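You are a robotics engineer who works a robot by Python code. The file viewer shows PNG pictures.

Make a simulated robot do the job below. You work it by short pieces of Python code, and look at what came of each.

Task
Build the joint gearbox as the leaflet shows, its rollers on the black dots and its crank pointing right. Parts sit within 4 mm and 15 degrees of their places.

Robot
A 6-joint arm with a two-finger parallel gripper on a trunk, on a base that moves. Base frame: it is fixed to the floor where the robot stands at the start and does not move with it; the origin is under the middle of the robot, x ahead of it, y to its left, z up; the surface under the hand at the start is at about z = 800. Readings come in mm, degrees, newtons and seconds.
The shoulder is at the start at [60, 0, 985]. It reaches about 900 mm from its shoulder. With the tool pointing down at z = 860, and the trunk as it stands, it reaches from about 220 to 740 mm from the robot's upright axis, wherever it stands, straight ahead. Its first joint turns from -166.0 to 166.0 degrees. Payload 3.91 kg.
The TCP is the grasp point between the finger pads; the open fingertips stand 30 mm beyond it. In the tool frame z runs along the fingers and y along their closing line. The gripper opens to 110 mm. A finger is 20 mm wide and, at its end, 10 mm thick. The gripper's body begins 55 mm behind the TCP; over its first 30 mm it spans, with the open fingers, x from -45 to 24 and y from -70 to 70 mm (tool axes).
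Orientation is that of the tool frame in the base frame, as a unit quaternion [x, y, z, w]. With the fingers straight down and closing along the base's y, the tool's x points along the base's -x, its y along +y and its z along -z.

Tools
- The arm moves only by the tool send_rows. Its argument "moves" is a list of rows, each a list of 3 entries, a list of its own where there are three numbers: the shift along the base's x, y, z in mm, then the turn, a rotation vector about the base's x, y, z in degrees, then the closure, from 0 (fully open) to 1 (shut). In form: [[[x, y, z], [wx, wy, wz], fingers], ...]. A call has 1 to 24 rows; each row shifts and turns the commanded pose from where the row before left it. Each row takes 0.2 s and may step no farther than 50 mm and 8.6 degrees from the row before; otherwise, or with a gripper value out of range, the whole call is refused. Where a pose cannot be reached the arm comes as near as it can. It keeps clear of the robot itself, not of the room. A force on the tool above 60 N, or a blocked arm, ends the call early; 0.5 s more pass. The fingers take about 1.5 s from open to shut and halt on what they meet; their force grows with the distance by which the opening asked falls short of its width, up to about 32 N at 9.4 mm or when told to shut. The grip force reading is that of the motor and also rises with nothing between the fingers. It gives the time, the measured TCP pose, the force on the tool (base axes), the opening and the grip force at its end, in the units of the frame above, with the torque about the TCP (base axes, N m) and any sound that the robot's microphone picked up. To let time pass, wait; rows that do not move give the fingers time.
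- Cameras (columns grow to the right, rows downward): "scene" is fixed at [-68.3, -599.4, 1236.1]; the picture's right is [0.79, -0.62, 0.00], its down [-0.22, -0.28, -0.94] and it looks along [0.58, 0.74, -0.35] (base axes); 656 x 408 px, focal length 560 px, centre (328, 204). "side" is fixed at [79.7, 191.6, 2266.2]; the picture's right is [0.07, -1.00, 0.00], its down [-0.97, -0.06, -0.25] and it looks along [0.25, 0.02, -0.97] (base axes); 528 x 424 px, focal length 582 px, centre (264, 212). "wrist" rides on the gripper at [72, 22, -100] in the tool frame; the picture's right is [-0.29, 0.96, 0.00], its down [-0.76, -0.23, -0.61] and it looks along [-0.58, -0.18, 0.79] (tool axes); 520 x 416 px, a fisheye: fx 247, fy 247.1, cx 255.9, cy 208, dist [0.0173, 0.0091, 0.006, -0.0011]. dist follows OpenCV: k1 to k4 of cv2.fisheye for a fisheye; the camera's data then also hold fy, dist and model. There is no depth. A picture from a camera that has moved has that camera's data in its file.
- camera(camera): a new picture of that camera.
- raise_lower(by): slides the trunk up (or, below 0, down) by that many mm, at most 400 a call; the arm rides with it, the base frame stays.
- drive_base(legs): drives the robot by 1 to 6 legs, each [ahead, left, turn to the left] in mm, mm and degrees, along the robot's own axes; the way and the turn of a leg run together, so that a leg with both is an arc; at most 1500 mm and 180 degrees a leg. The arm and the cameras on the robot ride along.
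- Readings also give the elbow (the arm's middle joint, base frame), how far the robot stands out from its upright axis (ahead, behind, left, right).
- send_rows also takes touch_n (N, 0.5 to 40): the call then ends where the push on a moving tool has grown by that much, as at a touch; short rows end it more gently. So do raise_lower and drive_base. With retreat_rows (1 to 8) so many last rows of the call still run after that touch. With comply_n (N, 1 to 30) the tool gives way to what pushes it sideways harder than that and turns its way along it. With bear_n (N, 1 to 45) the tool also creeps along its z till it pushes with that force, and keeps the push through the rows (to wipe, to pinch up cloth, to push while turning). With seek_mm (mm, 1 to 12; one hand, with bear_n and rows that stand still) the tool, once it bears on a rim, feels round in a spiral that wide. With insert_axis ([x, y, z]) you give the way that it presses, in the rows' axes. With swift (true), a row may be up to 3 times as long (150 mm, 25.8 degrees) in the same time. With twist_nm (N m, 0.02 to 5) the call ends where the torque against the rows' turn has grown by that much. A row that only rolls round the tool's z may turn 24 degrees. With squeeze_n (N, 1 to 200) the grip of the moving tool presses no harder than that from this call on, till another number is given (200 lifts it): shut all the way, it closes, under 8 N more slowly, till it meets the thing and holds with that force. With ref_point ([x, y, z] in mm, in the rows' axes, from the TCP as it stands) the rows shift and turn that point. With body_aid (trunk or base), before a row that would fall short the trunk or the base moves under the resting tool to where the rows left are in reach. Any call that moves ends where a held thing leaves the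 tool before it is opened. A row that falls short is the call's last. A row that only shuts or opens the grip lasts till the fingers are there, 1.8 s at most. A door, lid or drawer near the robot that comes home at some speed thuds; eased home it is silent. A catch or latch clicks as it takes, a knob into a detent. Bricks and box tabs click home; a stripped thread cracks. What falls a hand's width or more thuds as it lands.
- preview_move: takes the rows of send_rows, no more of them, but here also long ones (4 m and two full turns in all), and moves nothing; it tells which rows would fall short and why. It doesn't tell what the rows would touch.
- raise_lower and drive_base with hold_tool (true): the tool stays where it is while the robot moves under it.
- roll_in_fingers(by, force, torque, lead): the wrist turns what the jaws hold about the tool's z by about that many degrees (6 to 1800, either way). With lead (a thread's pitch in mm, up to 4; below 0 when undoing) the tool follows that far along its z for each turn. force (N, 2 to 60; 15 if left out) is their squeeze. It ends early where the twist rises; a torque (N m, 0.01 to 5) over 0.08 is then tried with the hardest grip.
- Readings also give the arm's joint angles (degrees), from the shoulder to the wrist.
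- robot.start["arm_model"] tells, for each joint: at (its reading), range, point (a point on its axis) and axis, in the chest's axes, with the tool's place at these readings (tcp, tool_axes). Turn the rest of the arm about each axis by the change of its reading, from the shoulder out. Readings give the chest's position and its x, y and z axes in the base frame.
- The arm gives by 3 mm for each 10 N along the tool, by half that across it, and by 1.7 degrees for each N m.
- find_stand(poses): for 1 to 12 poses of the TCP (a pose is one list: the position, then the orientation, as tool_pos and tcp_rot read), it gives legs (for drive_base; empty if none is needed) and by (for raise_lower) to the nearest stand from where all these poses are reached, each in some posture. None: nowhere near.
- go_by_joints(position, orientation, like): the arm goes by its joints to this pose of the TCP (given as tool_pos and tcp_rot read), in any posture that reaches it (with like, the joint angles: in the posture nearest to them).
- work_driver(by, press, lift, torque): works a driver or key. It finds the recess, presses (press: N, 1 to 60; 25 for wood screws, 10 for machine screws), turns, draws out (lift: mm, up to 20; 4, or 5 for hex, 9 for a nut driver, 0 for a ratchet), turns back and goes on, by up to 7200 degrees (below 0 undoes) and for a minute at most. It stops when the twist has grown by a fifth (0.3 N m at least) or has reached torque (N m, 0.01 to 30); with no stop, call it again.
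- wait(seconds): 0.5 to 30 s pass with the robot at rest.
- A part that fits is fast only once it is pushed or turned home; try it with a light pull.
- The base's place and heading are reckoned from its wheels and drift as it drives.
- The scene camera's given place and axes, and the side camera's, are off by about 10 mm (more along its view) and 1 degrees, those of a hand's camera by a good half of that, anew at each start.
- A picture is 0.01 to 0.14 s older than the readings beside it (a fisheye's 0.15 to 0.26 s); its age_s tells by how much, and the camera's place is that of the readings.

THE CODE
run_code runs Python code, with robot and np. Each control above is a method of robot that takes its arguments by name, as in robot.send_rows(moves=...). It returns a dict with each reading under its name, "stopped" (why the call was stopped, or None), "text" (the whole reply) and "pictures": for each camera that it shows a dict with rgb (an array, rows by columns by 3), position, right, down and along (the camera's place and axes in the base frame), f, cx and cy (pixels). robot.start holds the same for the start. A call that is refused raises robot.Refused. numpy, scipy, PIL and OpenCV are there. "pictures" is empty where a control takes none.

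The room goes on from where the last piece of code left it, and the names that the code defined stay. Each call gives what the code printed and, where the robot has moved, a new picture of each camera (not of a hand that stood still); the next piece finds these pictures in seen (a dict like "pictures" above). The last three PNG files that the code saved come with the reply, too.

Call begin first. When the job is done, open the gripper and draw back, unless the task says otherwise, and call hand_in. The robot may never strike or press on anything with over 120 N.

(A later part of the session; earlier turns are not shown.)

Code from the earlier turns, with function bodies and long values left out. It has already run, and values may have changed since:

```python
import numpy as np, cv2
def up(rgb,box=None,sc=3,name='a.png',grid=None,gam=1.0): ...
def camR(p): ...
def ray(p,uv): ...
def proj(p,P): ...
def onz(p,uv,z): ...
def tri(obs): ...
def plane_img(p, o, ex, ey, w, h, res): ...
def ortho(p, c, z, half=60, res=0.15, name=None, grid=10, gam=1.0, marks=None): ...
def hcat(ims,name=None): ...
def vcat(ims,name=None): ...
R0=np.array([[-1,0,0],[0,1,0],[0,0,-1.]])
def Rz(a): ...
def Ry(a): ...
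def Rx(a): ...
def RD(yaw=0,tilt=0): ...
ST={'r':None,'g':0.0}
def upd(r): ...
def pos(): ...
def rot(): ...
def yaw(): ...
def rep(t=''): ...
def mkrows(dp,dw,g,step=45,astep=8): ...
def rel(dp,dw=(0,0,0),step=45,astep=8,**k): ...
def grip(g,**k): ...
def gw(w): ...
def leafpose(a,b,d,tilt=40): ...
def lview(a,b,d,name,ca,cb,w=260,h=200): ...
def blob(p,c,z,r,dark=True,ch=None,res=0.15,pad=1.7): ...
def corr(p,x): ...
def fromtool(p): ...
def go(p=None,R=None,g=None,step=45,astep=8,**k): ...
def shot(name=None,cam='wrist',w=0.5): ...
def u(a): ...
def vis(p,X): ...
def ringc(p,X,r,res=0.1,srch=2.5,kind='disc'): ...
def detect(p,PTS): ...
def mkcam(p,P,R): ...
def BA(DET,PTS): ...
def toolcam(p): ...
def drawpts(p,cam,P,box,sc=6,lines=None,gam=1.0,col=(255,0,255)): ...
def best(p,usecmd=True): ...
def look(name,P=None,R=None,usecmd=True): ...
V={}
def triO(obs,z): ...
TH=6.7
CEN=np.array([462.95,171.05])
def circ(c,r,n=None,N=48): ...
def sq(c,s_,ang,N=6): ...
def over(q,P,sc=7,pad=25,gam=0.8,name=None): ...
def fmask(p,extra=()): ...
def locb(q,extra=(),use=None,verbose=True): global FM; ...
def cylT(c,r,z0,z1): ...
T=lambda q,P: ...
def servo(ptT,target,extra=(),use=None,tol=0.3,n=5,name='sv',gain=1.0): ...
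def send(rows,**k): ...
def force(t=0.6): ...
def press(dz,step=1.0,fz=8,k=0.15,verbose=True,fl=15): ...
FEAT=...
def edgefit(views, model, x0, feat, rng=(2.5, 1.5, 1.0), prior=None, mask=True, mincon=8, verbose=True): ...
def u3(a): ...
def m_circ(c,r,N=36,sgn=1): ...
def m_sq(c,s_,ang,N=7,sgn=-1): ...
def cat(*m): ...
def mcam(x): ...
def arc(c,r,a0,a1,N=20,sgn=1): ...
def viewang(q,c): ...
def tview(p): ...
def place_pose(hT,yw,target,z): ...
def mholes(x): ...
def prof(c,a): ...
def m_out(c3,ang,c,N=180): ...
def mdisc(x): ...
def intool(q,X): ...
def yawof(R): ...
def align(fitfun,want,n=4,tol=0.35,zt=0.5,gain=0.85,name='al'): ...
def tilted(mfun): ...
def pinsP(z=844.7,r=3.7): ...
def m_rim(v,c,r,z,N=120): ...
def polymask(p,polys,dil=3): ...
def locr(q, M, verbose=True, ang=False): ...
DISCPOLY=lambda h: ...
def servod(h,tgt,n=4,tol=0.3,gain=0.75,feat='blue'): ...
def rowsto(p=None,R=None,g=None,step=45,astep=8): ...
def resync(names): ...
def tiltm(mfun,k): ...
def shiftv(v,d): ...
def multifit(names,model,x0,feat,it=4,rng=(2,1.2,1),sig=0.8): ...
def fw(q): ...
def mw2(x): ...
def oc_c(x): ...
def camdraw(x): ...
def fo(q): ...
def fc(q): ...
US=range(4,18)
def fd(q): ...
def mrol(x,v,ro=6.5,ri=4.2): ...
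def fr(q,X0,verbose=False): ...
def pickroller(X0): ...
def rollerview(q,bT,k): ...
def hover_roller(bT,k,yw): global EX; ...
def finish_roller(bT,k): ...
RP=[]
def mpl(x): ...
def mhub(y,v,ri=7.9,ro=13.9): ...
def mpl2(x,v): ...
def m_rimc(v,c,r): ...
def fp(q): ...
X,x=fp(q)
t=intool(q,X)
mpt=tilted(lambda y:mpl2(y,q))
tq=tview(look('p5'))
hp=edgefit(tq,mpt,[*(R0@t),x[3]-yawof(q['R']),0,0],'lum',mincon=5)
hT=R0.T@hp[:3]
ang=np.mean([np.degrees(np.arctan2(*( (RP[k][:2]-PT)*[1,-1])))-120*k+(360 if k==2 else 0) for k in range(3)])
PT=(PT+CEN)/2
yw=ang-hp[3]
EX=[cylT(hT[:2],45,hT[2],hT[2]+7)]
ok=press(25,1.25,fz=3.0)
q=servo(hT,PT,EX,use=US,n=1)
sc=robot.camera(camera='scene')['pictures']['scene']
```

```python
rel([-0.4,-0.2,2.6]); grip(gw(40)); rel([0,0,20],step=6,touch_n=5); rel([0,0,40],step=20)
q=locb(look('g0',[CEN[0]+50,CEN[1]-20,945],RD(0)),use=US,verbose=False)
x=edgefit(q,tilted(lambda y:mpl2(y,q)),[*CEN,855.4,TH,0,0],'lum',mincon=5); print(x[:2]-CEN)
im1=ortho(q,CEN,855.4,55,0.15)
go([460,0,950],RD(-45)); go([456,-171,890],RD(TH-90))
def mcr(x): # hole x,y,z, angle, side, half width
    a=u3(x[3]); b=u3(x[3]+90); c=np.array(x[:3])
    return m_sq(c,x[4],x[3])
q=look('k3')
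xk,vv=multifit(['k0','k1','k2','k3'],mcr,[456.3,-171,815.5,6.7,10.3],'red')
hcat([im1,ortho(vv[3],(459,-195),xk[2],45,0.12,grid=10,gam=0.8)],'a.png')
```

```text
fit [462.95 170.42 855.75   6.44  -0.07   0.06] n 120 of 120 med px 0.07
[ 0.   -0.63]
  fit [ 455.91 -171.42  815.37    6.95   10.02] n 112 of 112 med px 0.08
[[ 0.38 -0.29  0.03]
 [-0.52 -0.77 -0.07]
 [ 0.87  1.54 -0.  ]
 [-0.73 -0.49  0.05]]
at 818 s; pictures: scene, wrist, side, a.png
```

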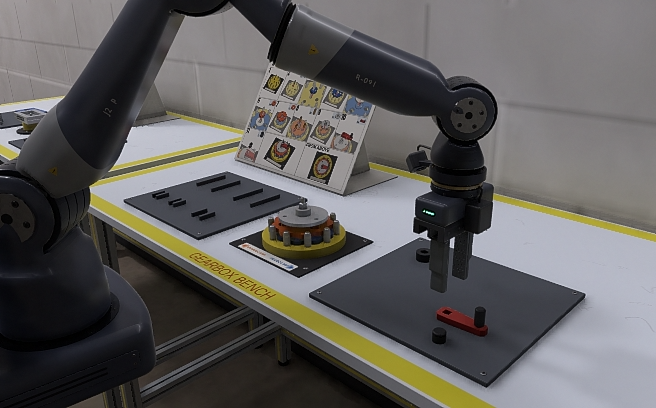

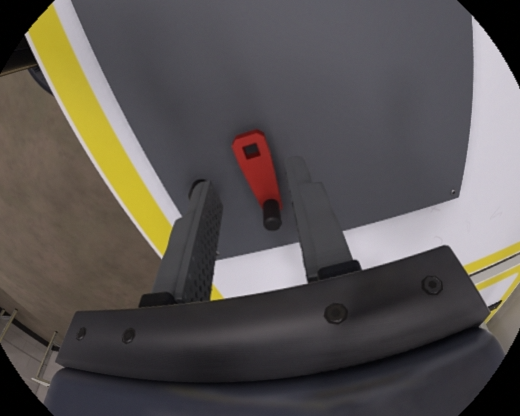

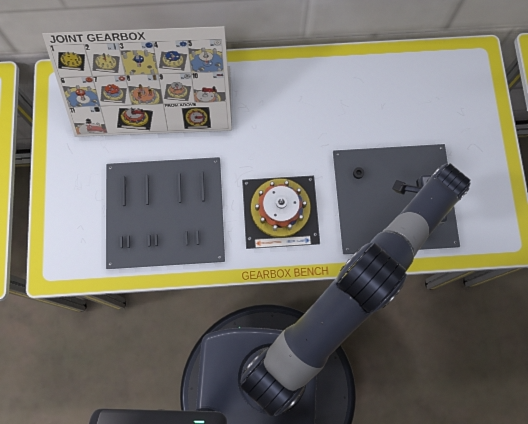

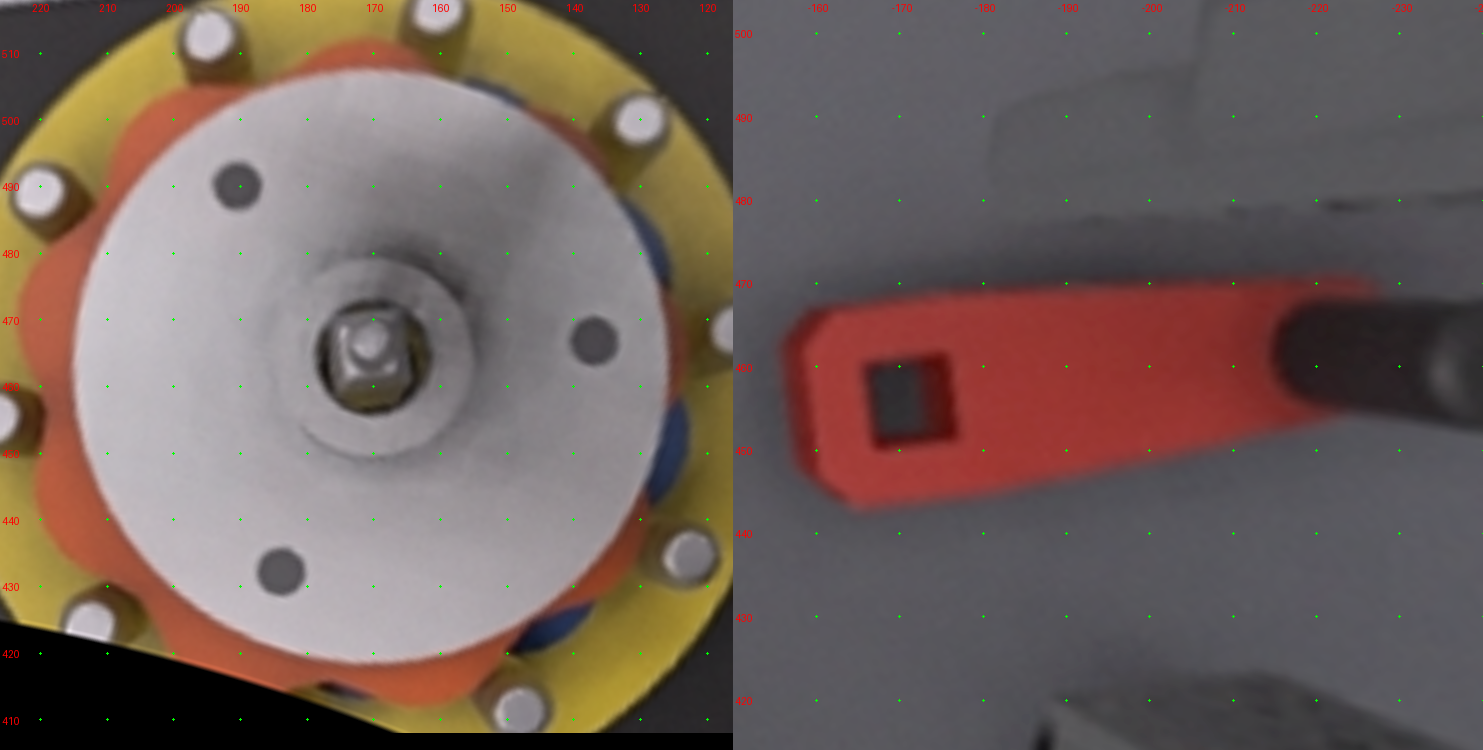

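```python
grip(gw(36))
def fk(q):
    x=edgefit(q,mcr,xk,'red',prior=[9,9,.01,9,9],verbose=False,rng=(3,1.5,1)); return x[:3],x
rel([0,0,0],[0,0,xk[3]-90-yawof(q['R'])])
q,x=align(fk,[0,0.3,34],n=3,tol=0.6,zt=1.5,gain=0.9); xk=x
rel([0,0,-18],step=1,touch_n=3); rep()
q=look('k4'); xk[2]=q['P'][2]-30.2+8; X,x=fk(q); t=intool(q,X); print(t,x)
e=q['R']@(t-[0,0.3,t[2]]); rel([0.8*e[0],0.8*e[1],0.8])
grip(1,squeeze_n=28); rep(); print(force())
rel([0,0,10],step=3); rel([0,0,25],step=12)
tq=tview(look('k5')); hk=edgefit(tq,mcr,[0,0.3,-23,90,10.1],'red',prior=[9,9,.01,9,9])
over(tq,np.vstack([mcr(hk)[0],sq(hk[:3]-[0,0,8],10.3,hk[3])]),10,35,name='a.png')
```

```text
in tool [-0.86 -0.81 74.93] yaw -82.99 lean [-0.09  0.33] [ 456.03 -172.38  815.37    6.32   10.14]
 in tool [ 0.36  0.5  39.17] yaw -83.03 lean [-0.03  0.21] [ 456.31 -171.46  815.37    6.62   10.23]
 in tool [-0.36  0.63 34.47] yaw -82.99 lean [-0.   0.3] [ 456.12 -171.98  815.37    6.74   10.29]
 t 825.1 pos [ 455.2 -169.6  838.1] yaw -83.0 lean [-0.17  0.15] F [-0.8, 1.1, 0.1] T [-0.04, 0.03, 0.0] w 35.4 ff 0.0 stop stopped in row 15: the force on the tool changed by as much as was asked; the commanded pose now lies on the row's line, as far along as the tool got []
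[-2.13 -0.57 22.19] [ 454.84 -172.51  816.01    6.93   10.37]
 t 827.3 pos [ 456.4 -172.2  839.8] yaw -83.0 lean [-0.1   0.24] F [0.9, 0.3, 1.2] T [-0.01, -0.02, 0.03] w 23.1 ff 25.6 stop None []
(array([ 0.6, -0.7,  1.5]), array([ 0.  , -0.02,  0.  ]))
  fit [ -0.52   0.06 -23.    90.95  10.38] n 24 of 28 med px 0.10
at 830 s; pictures: scene, wrist, side, a.png
```

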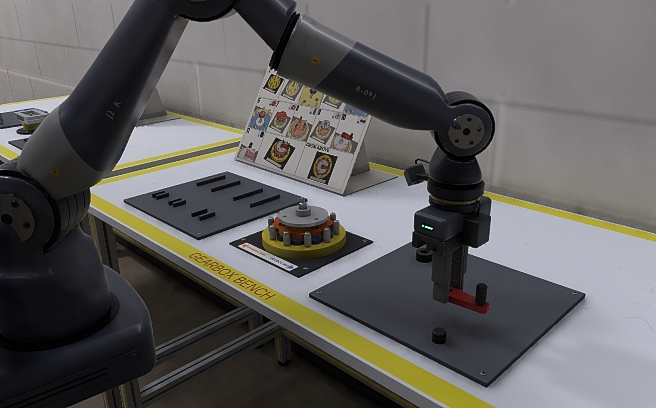

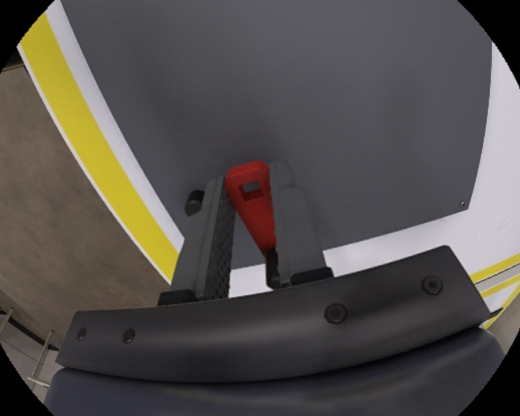

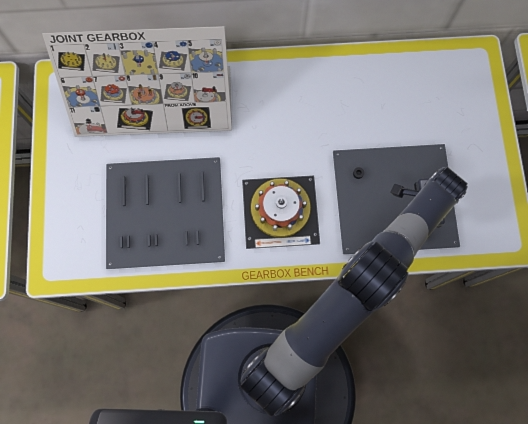

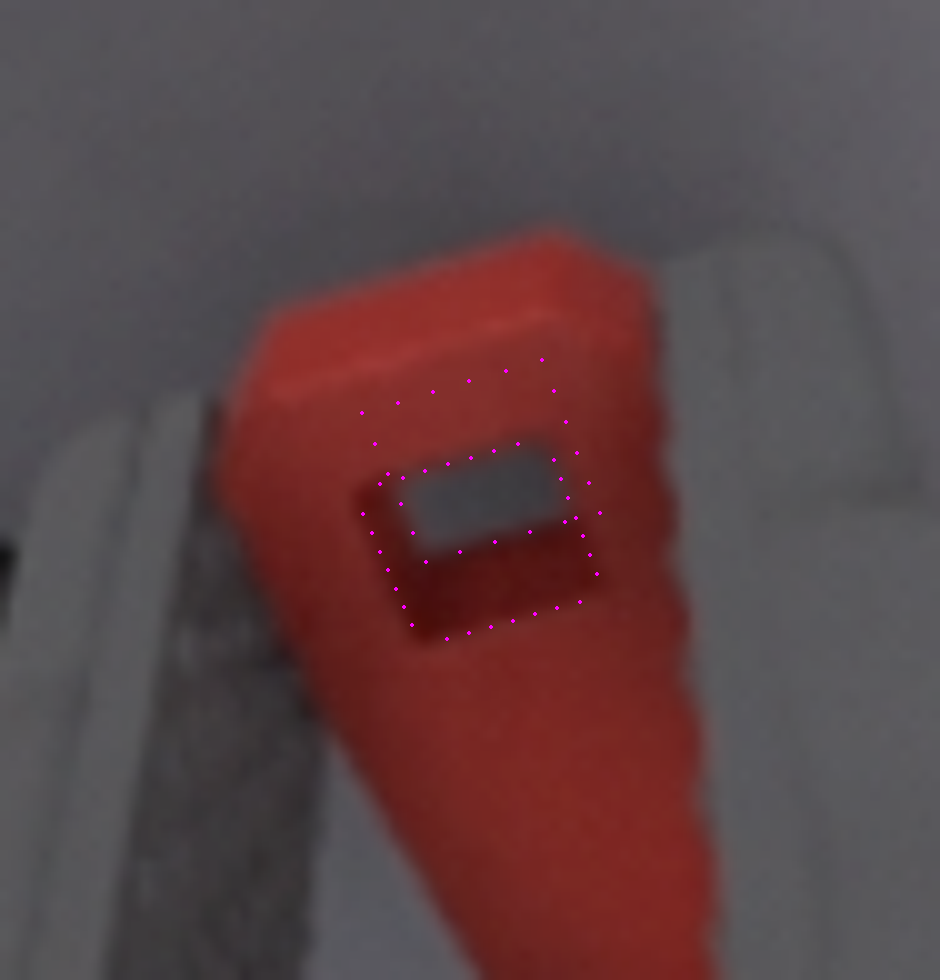

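```python
hT=np.array([0.45,0.1,23.0]); yw=TH-90.3
go([456,-150,945]); go(*place_pose(hT,yw,CEN,945),step=35); go(*place_pose(hT,yw,CEN,924),step=10,touch_n=4)
EX=[np.array([[x,y,z] for x in(13,-62) for y in(-13,13) for z in(22,32)]),cylT((-50,0),8,-5,23)]
q=servo(hT+[0,0,8],CEN,EX,use=US,n=3,tol=0.5,gain=0.8)
ST['cp']=ST['cp']+(q['P']-q['cp'])*0.8
rel([0,0,878.7-T(q,hT+[0,0,8])[2]],step=2,touch_n=3); rep()
q=servo(hT+[0,0,8],CEN,EX,use=US,n=4,tol=0.35,gain=0.7); print(yawof(q['R']))
over(q,np.vstack([circ([*CEN,886.5],2.6,N=16),T(q,sq(R0@hT,10.4,90.3)@R0)]),13,22,name='a.png')
```

```text
servo err [-0.1  -0.08] z 891.66 lean [-0.02  0.25] P-cmd [ 0.11 -0.06 -1.34]
 t 838.6 pos [463.4 172.  909.5] yaw -84.0 lean [0.07 0.25] F [0.2, 0.4, -0.5] T [0.0, -0.04, -0.04] w 23.1 ff 24.7 stop None []
 servo err [-0.38 -0.57] z 878.54 lean [0.13 0.26] P-cmd [ 0.21  0.47 -0.43]
 servo err [ 0.35 -0.9 ] z 878.97 lean [0.04 0.11] P-cmd [-0.2   1.28  0.01]
 servo err [-0.34  0.19] z 879.55 lean [0.08 0.25] P-cmd [0.22 0.75 0.58]
 servo err [0.53 0.36] z 879.42 lean [0.08 0.26] P-cmd [-0.41  0.44  0.45]
-84.12148451313193
at 842 s; pictures: scene, wrist, side, a.png
```

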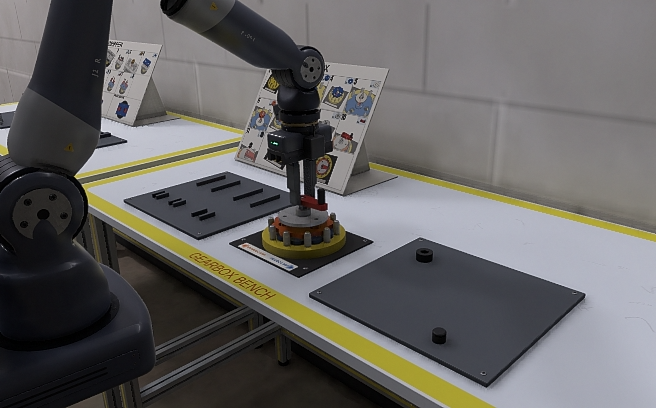

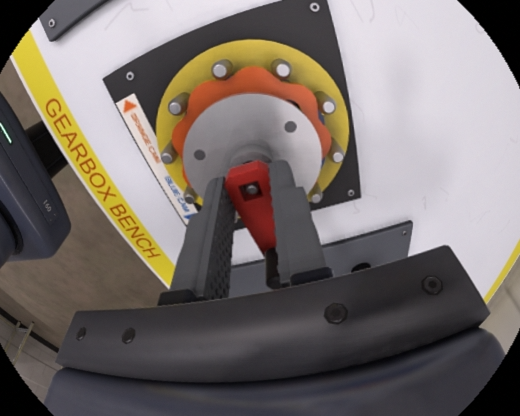

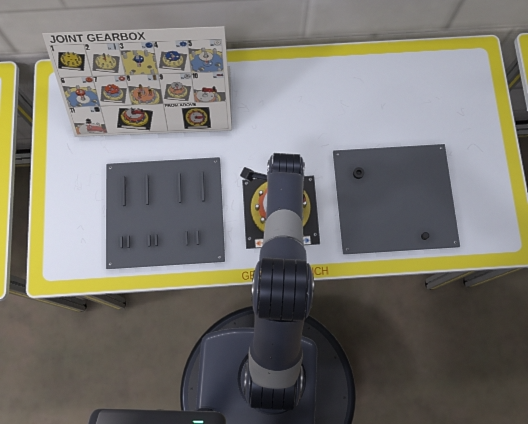

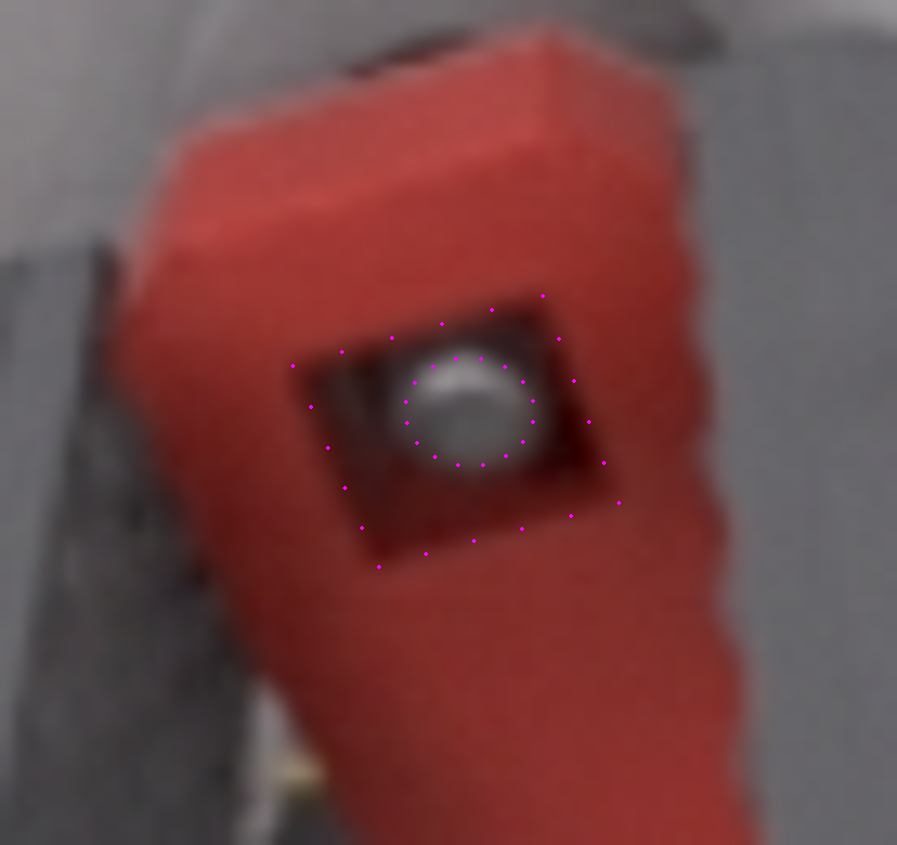

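```python
rel([0.35,0.1,0],[0,0,0.5])
ok=press(16,1.0,fz=3.0); print(ok)
q=servo(hT+[0,0,8],CEN,EX,use=US,n=1)
over(q,np.vstack([circ([*CEN,886.5],2.6,N=16),T(q,sq(R0@hT,10.4,90.3)@R0)]),13,22,name='a.png')
sc=robot.camera(camera='scene')['pictures']['scene']; up(sc['rgb'],(255,175,355,260),10,'b.png',gam=0.7)
```

```text
cz 909.0 pos [465.3 170.8 909.5] F [ 0.2 -0.5 -1.1] T [-0.01  0.02  0.01] w 23.1
  cz 908.0 pos [464.  170.1 907.4] F [ 0.8 -0.1 -0.2] T [-0.03 -0.01 -0.02] w 23.1
  cz 907.0 pos [464.9 170.7 906.4] F [-0.6  0.6 -0.6] T [ 0.    0.02 -0.01] w 23.1
  cz 906.0 pos [462.9 171.9 905.3] F [-0.1  0.  -1. ] T [0.04 0.05 0.  ] w 23.1
  cz 905.0 pos [463.9 172.  904.1] F [-0.3 -1.2 -1.5] T [ 0.04  0.   -0.02] w 23.1
  cz 904.0 pos [463.3 170.7 903.3] F [ 0.5 -0.2 -0.3] T [0.02 0.   0.03] w 23.1
  cz 903.0 pos [463.7 169.4 902.8] F [-0.3  0.3  0.2] T [ 0.04 -0.05 -0.01] w 23.1
  cz 902.0 pos [464.  170.8 902.7] F [-0.6  0.6 -1.1] T [ 0.02  0.01 -0.01] w 23.1
  cz 901.0 pos [463.5 170.1 901.3] F [ 0.  -0.3 -0.5] T [ 0.02 -0.02  0.  ] w 23.1
  cz 900.0 pos [464.8 170.8 900.1] F [ 0.3 -0.1  0.4] T [ 0.01  0.05 -0.01] w 23.1
  cz 899.0 pos [463.4 170.3 898.1] F [-0.3  0.5 -0.6] T [0.01 0.01 0.03] w 23.1
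  cz 898.0 pos [463.4 170.2 898. ] F [-0.7  0.8  3.7] T [0.06 0.05 0.03] w 23.1
False
 servo err [0.03 0.94] z 868.1 lean [-0.03  0.34] P-cmd [-0.2  -0.1   1.14]
at 854 s; pictures: scene, wrist, side, a.png, b.png
```

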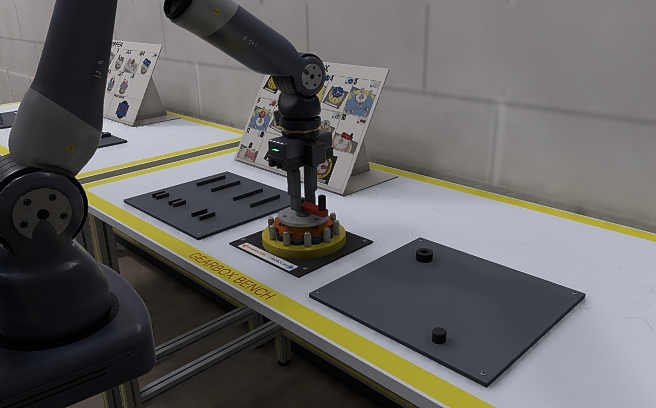

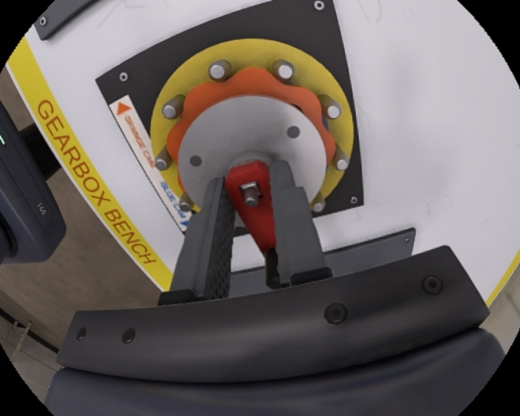

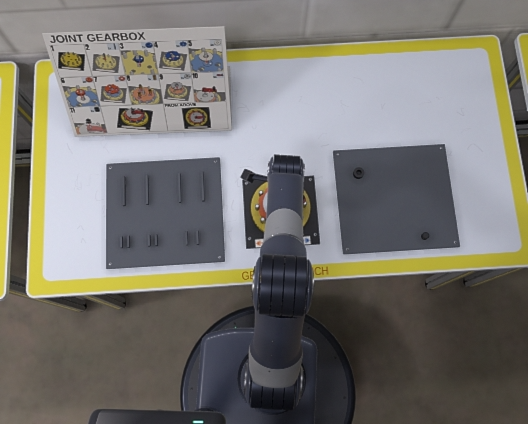

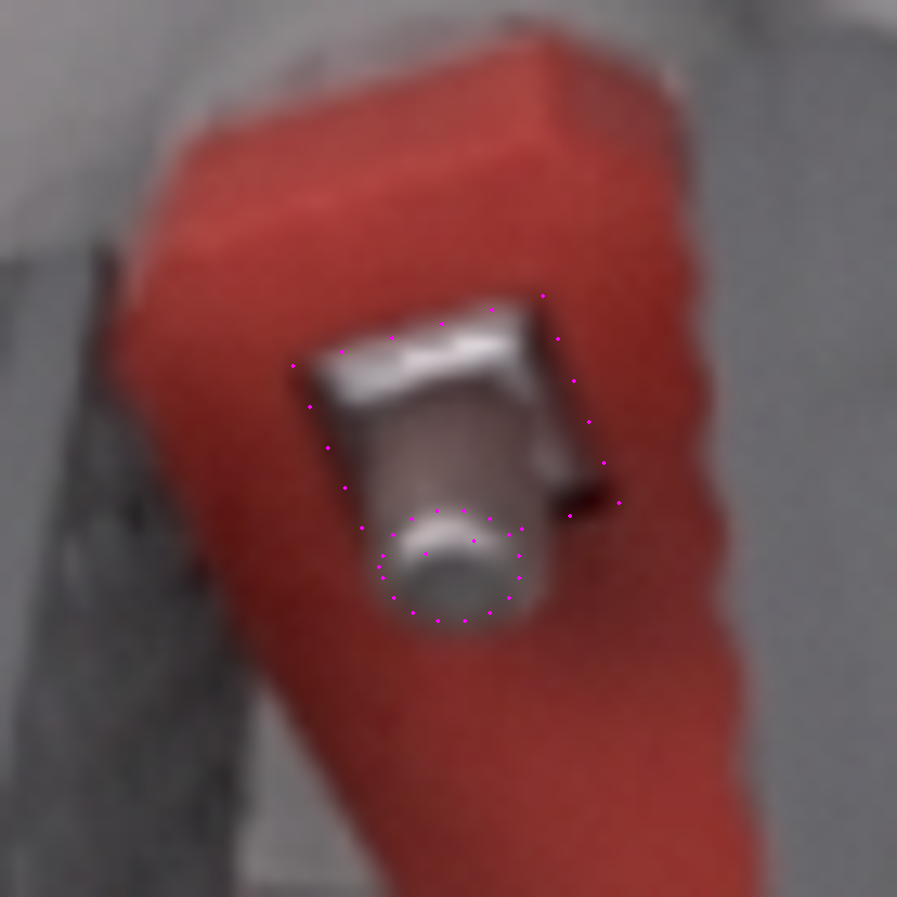

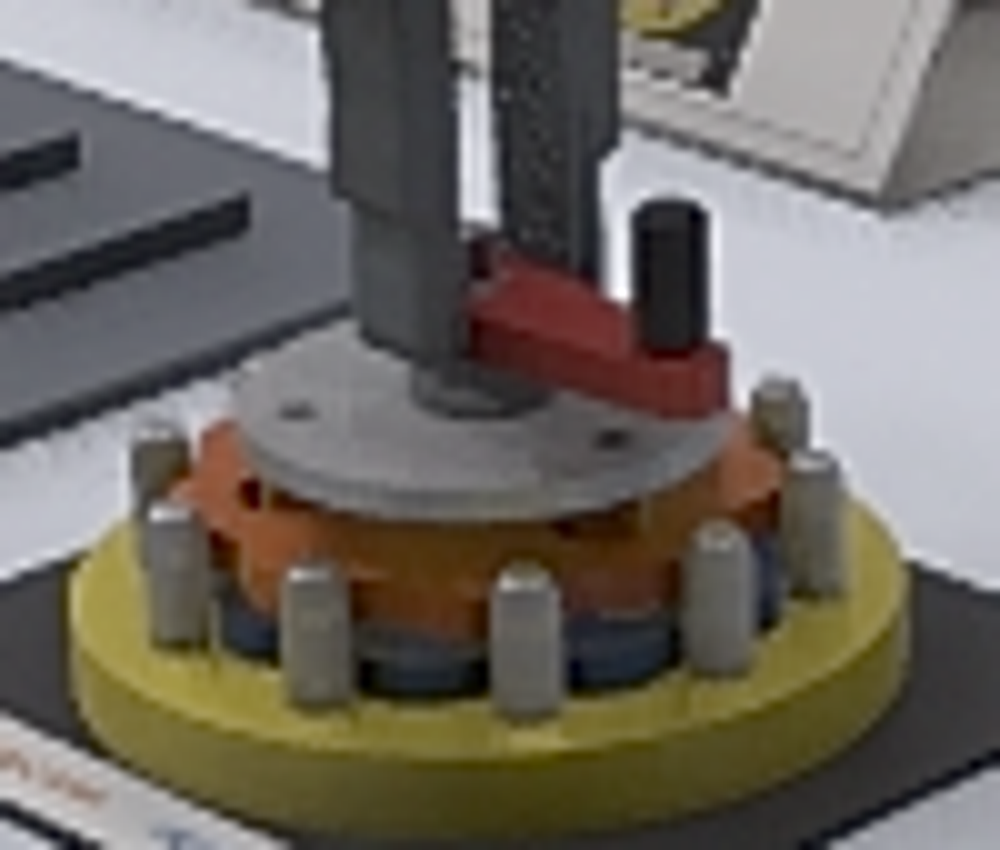

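```python
rel([0,0.3,1.0]); grip(gw(36)); rel([0,0,15],step=5,touch_n=5); rel([0,0,35],step=20)
vs=[]
for n,y,P in (('h0',TH-90,(0,-10)),('h1',TH,(10,0)),('h2',TH+90,(0,10))):
    q=locb(look(n,[CEN[0]+P[0],CEN[1]+P[1],955],RD(y)),[cylT((0,0),0.1,0,1)],use=US,verbose=False); V[n]=q; vs.append(q)
hcat([ortho(v,CEN,886.5,14,0.05,grid=5,marks=[(*CEN,3.4)]) for v in vs],'a.png')
go([440,-100,955],RD(TH+90)); 
look('c0',[409,-200,875],RD(TH+90)); look('c1',[409,-200,875],RD(TH)); look('c2',[409,-200,875],RD(TH-90))
hcat([ortho(V[n],(409,-200),821,18,0.065,grid=5,gam=0.55) for n in('c0','c1','c2')],'b.png')
```

```text
at 876 s; pictures: scene, wrist, side, a.png, b.png
```

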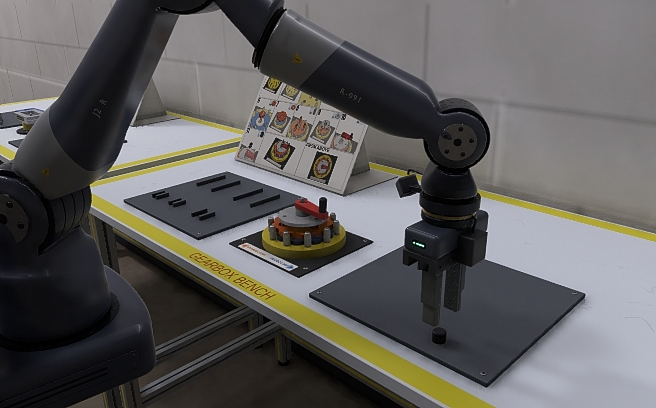

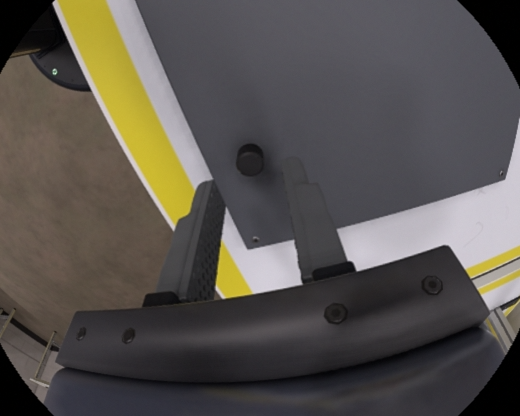

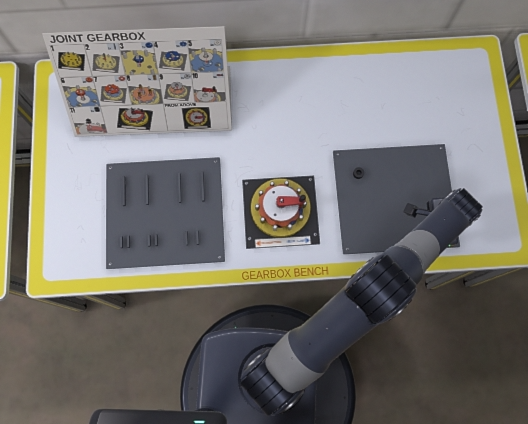

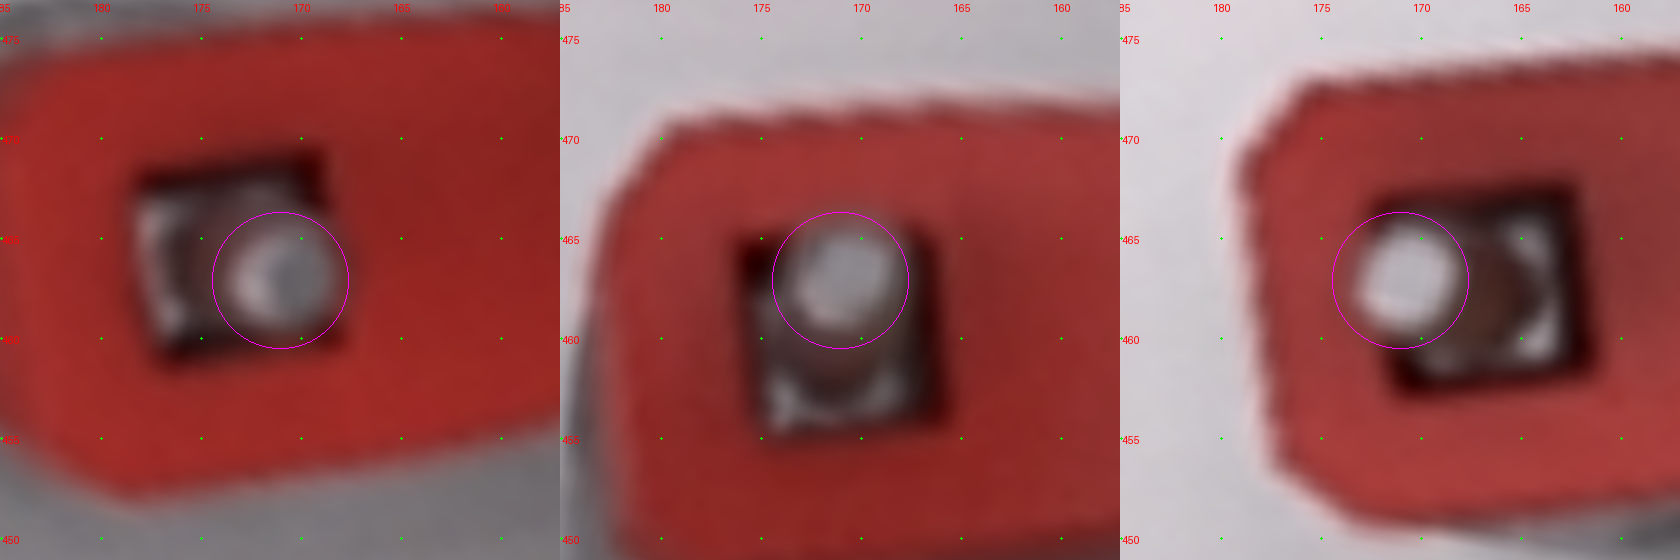

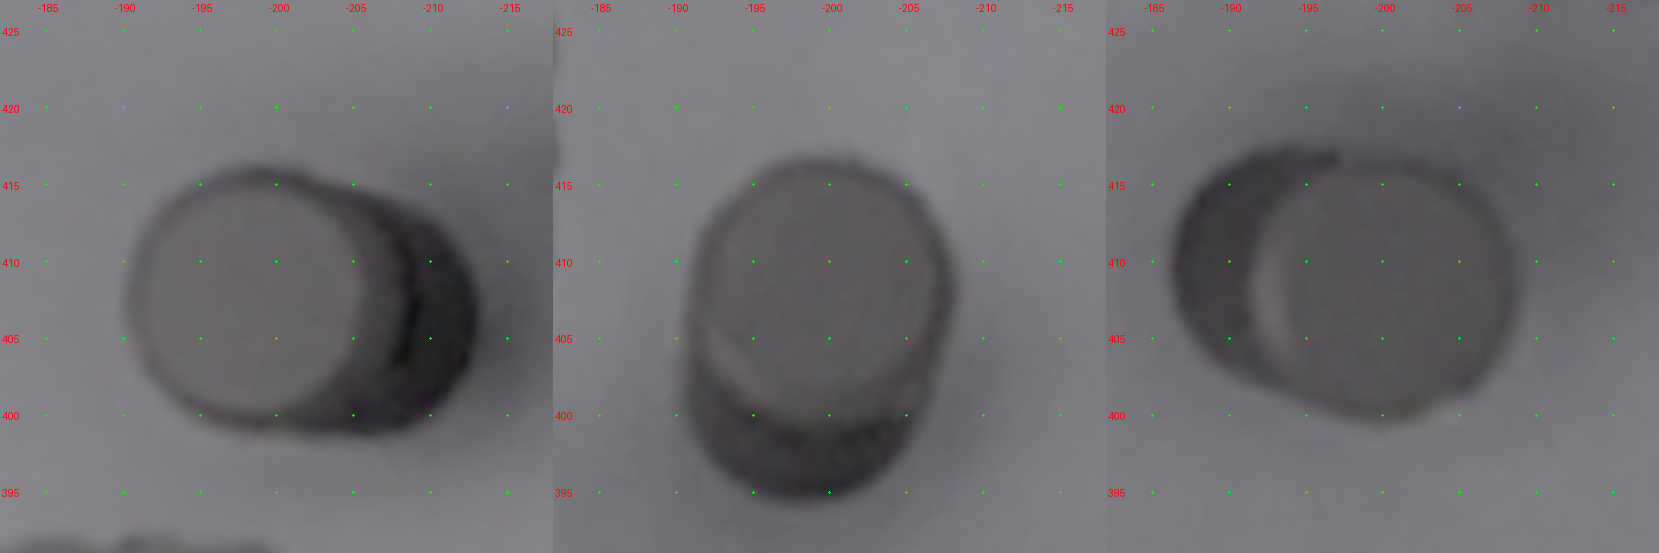

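```python
FEAT['dark']=lambda a:-a.mean(-1)
def mcap(x,v,r=8.6,h=13.2):
    va=viewang(v,x); return cat(arc([x[0],x[1],x[2]],r,va-80,va+80,22),arc([x[0],x[1],x[2]+h],r,va+100,va+260,22))
for n in('c0','c1','c2'):
    v=V[n]; edgefit(v,lambda y:mcap(y,v,y[3],y[4]),[407.9,-199.5,807.7,8.6,13.2],'dark',mincon=2,prior=[9,9,.01,9,9])
xcap=np.array([407.9,-199.5,807.7])
def fcap(q):
    x=edgefit(q,lambda y:mcap(y,q),xcap,'dark',mincon=2,prior=[9,9,.01],verbose=False); return x,x
grip(gw(30))
q,x=align(fcap,[0,0.2,46],n=3,tol=0.5,zt=1.5,gain=0.9); xcap=x
rel([0,0,-20],step=1,touch_n=3); rep()
q=look('c3'); xcap[2]=q['P'][2]-30.3
x=edgefit(q,lambda y:mcap(y,q,y[3],y[4]),[*xcap,8.6,13.2],'dark',mincon=2,prior=[9,9,.01,9,9]); print(intool(q,x[:3]))
over(q,mcap(x,q,x[3],x[4])[0],12,25,gam=0.55,name='a.png')
```

```text
fit [ 407.5  -198.96  807.7     8.79   13.43] n 44 of 44 med px 0.07
  fit [ 408.14 -199.58  807.7     8.65   13.5 ] n 44 of 44 med px 0.06
  fit [ 408.16 -200.21  807.7     8.78   13.22] n 44 of 44 med px 0.06
 in tool [ 0.62 -0.73 67.12] yaw -83.40 lean [0.2  0.24] [ 408.6  -199.58  807.7 ]
 in tool [ 0.67 -0.66 48.24] yaw -83.41 lean [0.14 0.27] [ 407.88 -199.43  807.7 ]
 in tool [ 0.34 -0.35 45.78] yaw -83.28 lean [0.22 0.32] [ 408.34 -198.91  807.7 ]
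 t 883.0 pos [ 408.2 -199.   838.8] yaw -83.4 lean [0.08 0.09] F [0.2, 0.0, -0.3] T [0.01, -0.03, 0.0] w 30.3 ff 0.0 stop stopped in row 18: the force on the tool changed by as much as was asked; the commanded pose now lies on the row's line, as far along as the tool got []
  fit [ 408.17 -198.88  808.12    8.61   13.13] n 44 of 44 med px 0.14
[ 0.51  0.74 30.3 ]
at 883 s; pictures: scene, wrist, side, a.png
```

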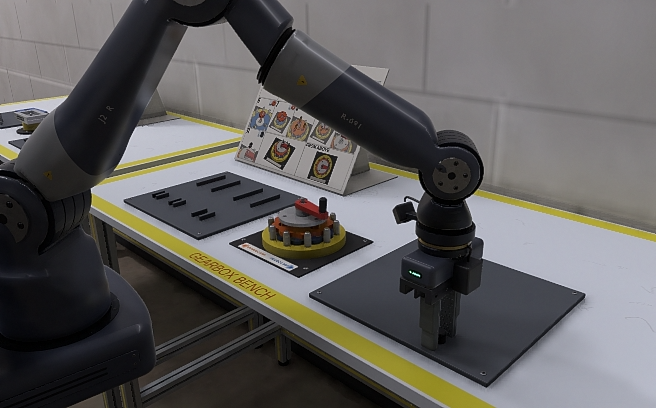

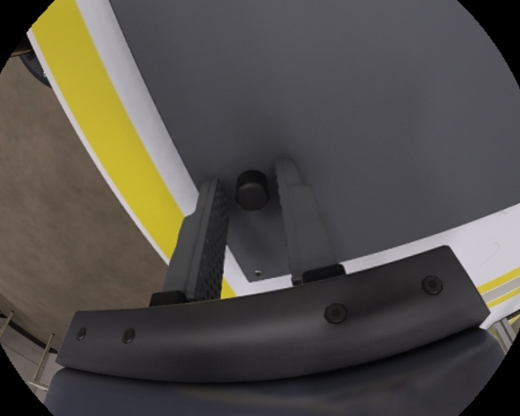

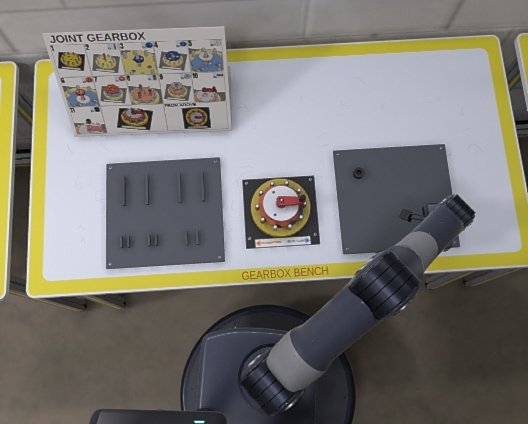

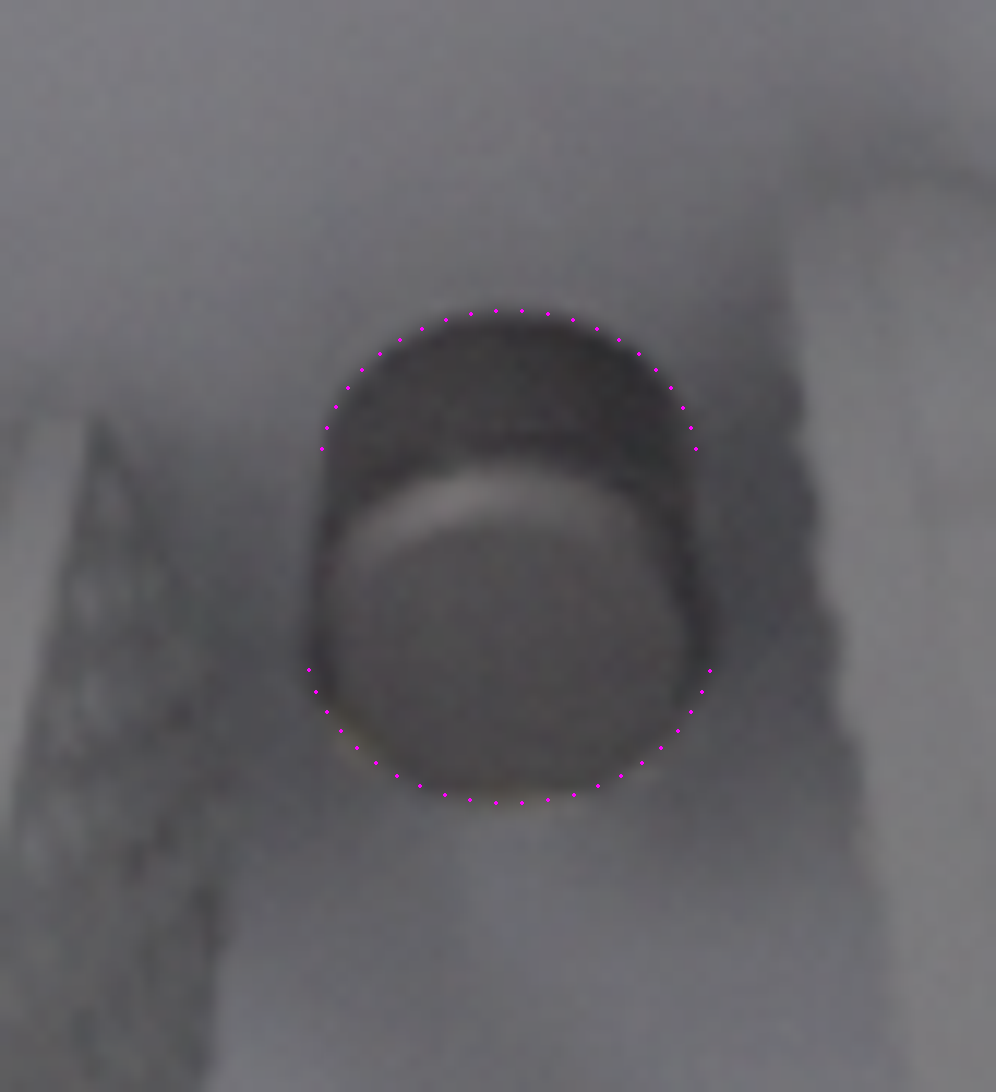

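```python
rel([0.3,0,2.5])
q=look('c4'); X,x=fcap(q); t0=intool(q,X); print(t0)
grip(1,squeeze_n=30); rep()
q=look('c5'); X,x=fcap(q); t=intool(q,X); print(t)
rel([0,0,10],step=3); rel([0,0,25],step=12)
tq=tview(look('c6')); h=edgefit(tq,lambda y:mcap(y,tq),R0@t,'dark',mincon=2,prior=[9,9,.01]); 
bT=np.array([-h[0],0.1,t[2]]); yw=TH-90; TIP=np.array([463.1,170.7]); print(bT)
go([420,-180,955]); go(*place_pose(bT,yw,TIP,955),step=35); go(*place_pose(bT,yw,TIP,891.5+bT[2]),step=8,touch_n=3)
EX=[cylT(bT[:2],9,18,34),np.array([[x,y,z] for x in(-62,0) for y in(-10,10) for z in(20,50)])]
q=servo(bT,TIP,EX,use=US,n=3,tol=0.5,gain=0.8)
ST['cp']=ST['cp']+(q['P']-q['cp'])*0.6
rel([0,0,888.5-T(q,bT)[2]],step=1,touch_n=3)
q=servo(bT,TIP,EX,use=US,n=5,tol=0.35,gain=0.7)
h2=edgefit(tview(q),lambda y:mcap(y,tq),R0@bT,'dark',mincon=2,prior=[9,9,.01])
over(q,np.vstack([circ([*TIP,886.5],3.4,N=16),T(q,mcap(R0@bT,tq)[0]@R0)]),12,25,gam=0.6,name='a.png')
```

```text
[-0.57  0.43 32.21]
 t 885.2 pos [ 406.9 -197.5  840.2] yaw -83.4 lean [0.08 0.09] F [-0.3, -0.3, -0.5] T [-0.02, -0.01, 0.02] w 17.1 ff 32.2 stop None []
[-0.68  0.33 32.47]
  fit [  0.64   0.4  -32.47] n 22 of 44 med px 0.11
[-0.64  0.1  32.47]
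 servo err [-0.5   1.18] z 891.22 lean [0.15 0.27] P-cmd [ 0.42 -1.34 -0.28]
 servo err [ 0.36 -0.17] z 890.61 lean [0.13 0.12] P-cmd [-0.03 -0.85 -0.89]
 servo err [-0.23 -0.48] z 888.83 lean [0.08 0.28] P-cmd [ 0.61 -0.12 -0.03]
 servo err [-0.26 -0.45] z 888.97 lean [0.09 0.27] P-cmd [0.8  0.19 0.12]
 servo err [-0.07 -0.13] z 889.33 lean [0.19 0.27] P-cmd [0.73 0.18 0.48]
  fit [ -0.48  -1.62 -32.47] n 19 of 44 med px 0.72
at 899 s; pictures: scene, wrist, side, a.png
```

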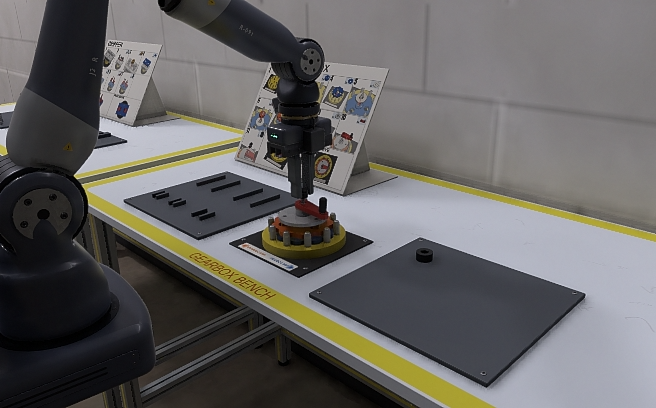

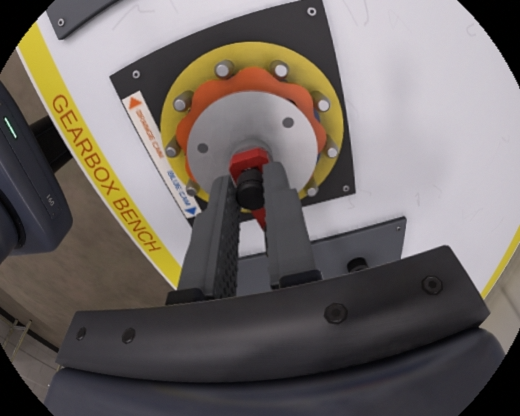

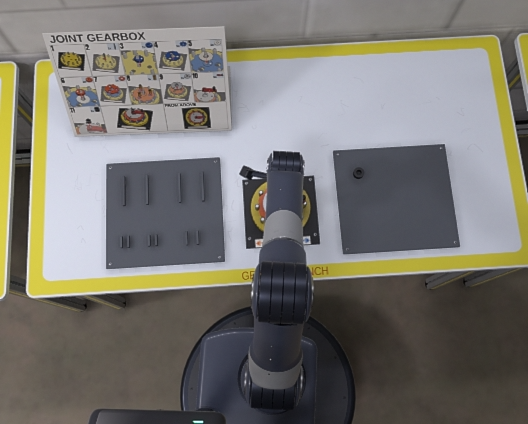

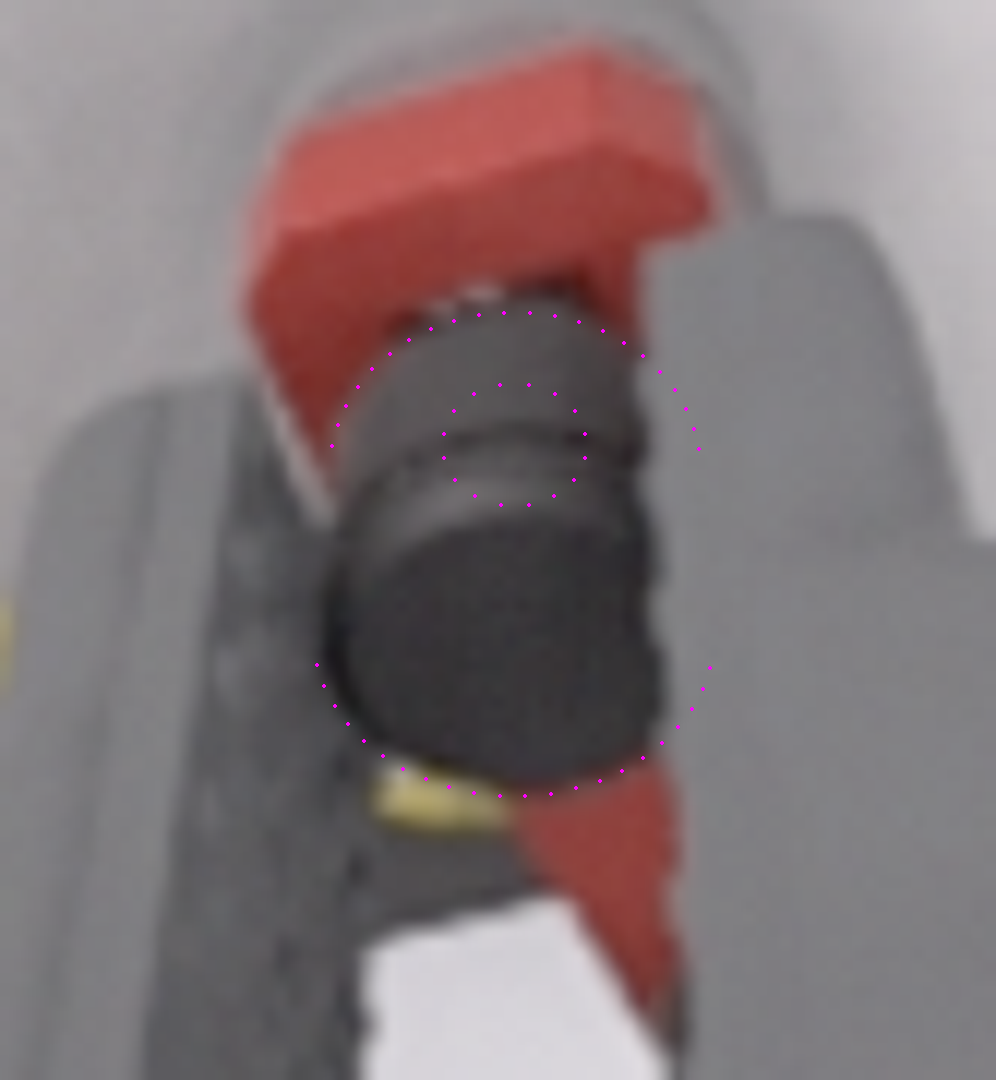

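```python
bT=bT+[0.25,0.25,0]
e=TIP-T(q,bT)[:2]; rel([0.7*e[0],0.7*e[1],0])
ok=press(17,1.0,fz=4.0); print(ok, ST['r']['text'][-200:])
q=servo(bT,TIP,EX,use=US,n=1)
over(q,np.vstack([circ([*TIP,886.5],3.4,N=16),T(q,mcap(R0@bT,tq)[0]@R0)]),12,25,gam=0.6,name='a.png')
```

```text
cz 920.3 pos [462.8 171.7 920.6] F [ 0.3 -0.9 -0.4] T [0.   0.02 0.  ] w 17.1
  cz 919.3 pos [462.7 172.6 919.2] F [ 0.4  0.9 -0.2] T [ 0.   -0.01 -0.01] w 17.1
  cz 918.3 pos [462.7 172.3 918.7] F [1.3 0.  1.2] T [ 0.03 -0.02  0.03] w 17.1
  cz 917.3 pos [462.2 171.6 916.3] F [ 0.3 -0.2  0.8] T [ 0.04  0.01 -0.02] w 17.1
  cz 916.3 pos [462.3 171.4 915.9] F [-0.4  1.1  0.6] T [0.01 0.01 0.01] w 17.1
  cz 915.3 pos [462.9 170.7 915.5] F [ 1.2  1.7 -0.7] T [ 0.03 -0.02  0.02] w 17.1
  cz 914.3 pos [462.8 171.8 914.2] F [-0.3 -0.2 -0.5] T [ 0.01  0.   -0.02] w 17.1
  cz 913.3 pos [464.  172.3 913.8] F [ 0.  -0.7 -0.4] T [ 0.02 -0.01  0.  ] w 17.1
  cz 912.3 pos [462.4 172.1 911.8] F [0.6 0.4 0.3] T [0.01 0.02 0.02] w 17.1
  cz 911.3 pos [462.4 171.3 910.9] F [ 0.1 -0.3 -0.3] T [0.02 0.01 0.01] w 17.1
  cz 910.3 pos [462.5 171.3 910.9] F [ 0.5  0.9 -0.1] T [0.03 0.01 0.03] w 17.1
  cz 909.3 pos [462.8 171.  910.7] F [-0.5  0.3  4.2] T [ 0.04 -0.05  0.02] w 17.1
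False  x, y, heading: [-20.9, 174.1, -0.4]
stands out: [542.0, 296.0, 296.0, 296.0]
chest position: [-19.6, 172.9, 984.6]
chest axes: [[1.0, -0.0046, -0.0005], [0.0046, 1.0, -0.0005], [0.0005, 0.0005, 1.0]]
 servo err [0.16 0.17] z 878.48 lean [0.17 0.34] P-cmd [ 0.12 -0.71  1.62]
at 911 s; pictures: scene, wrist, side, a.png
```

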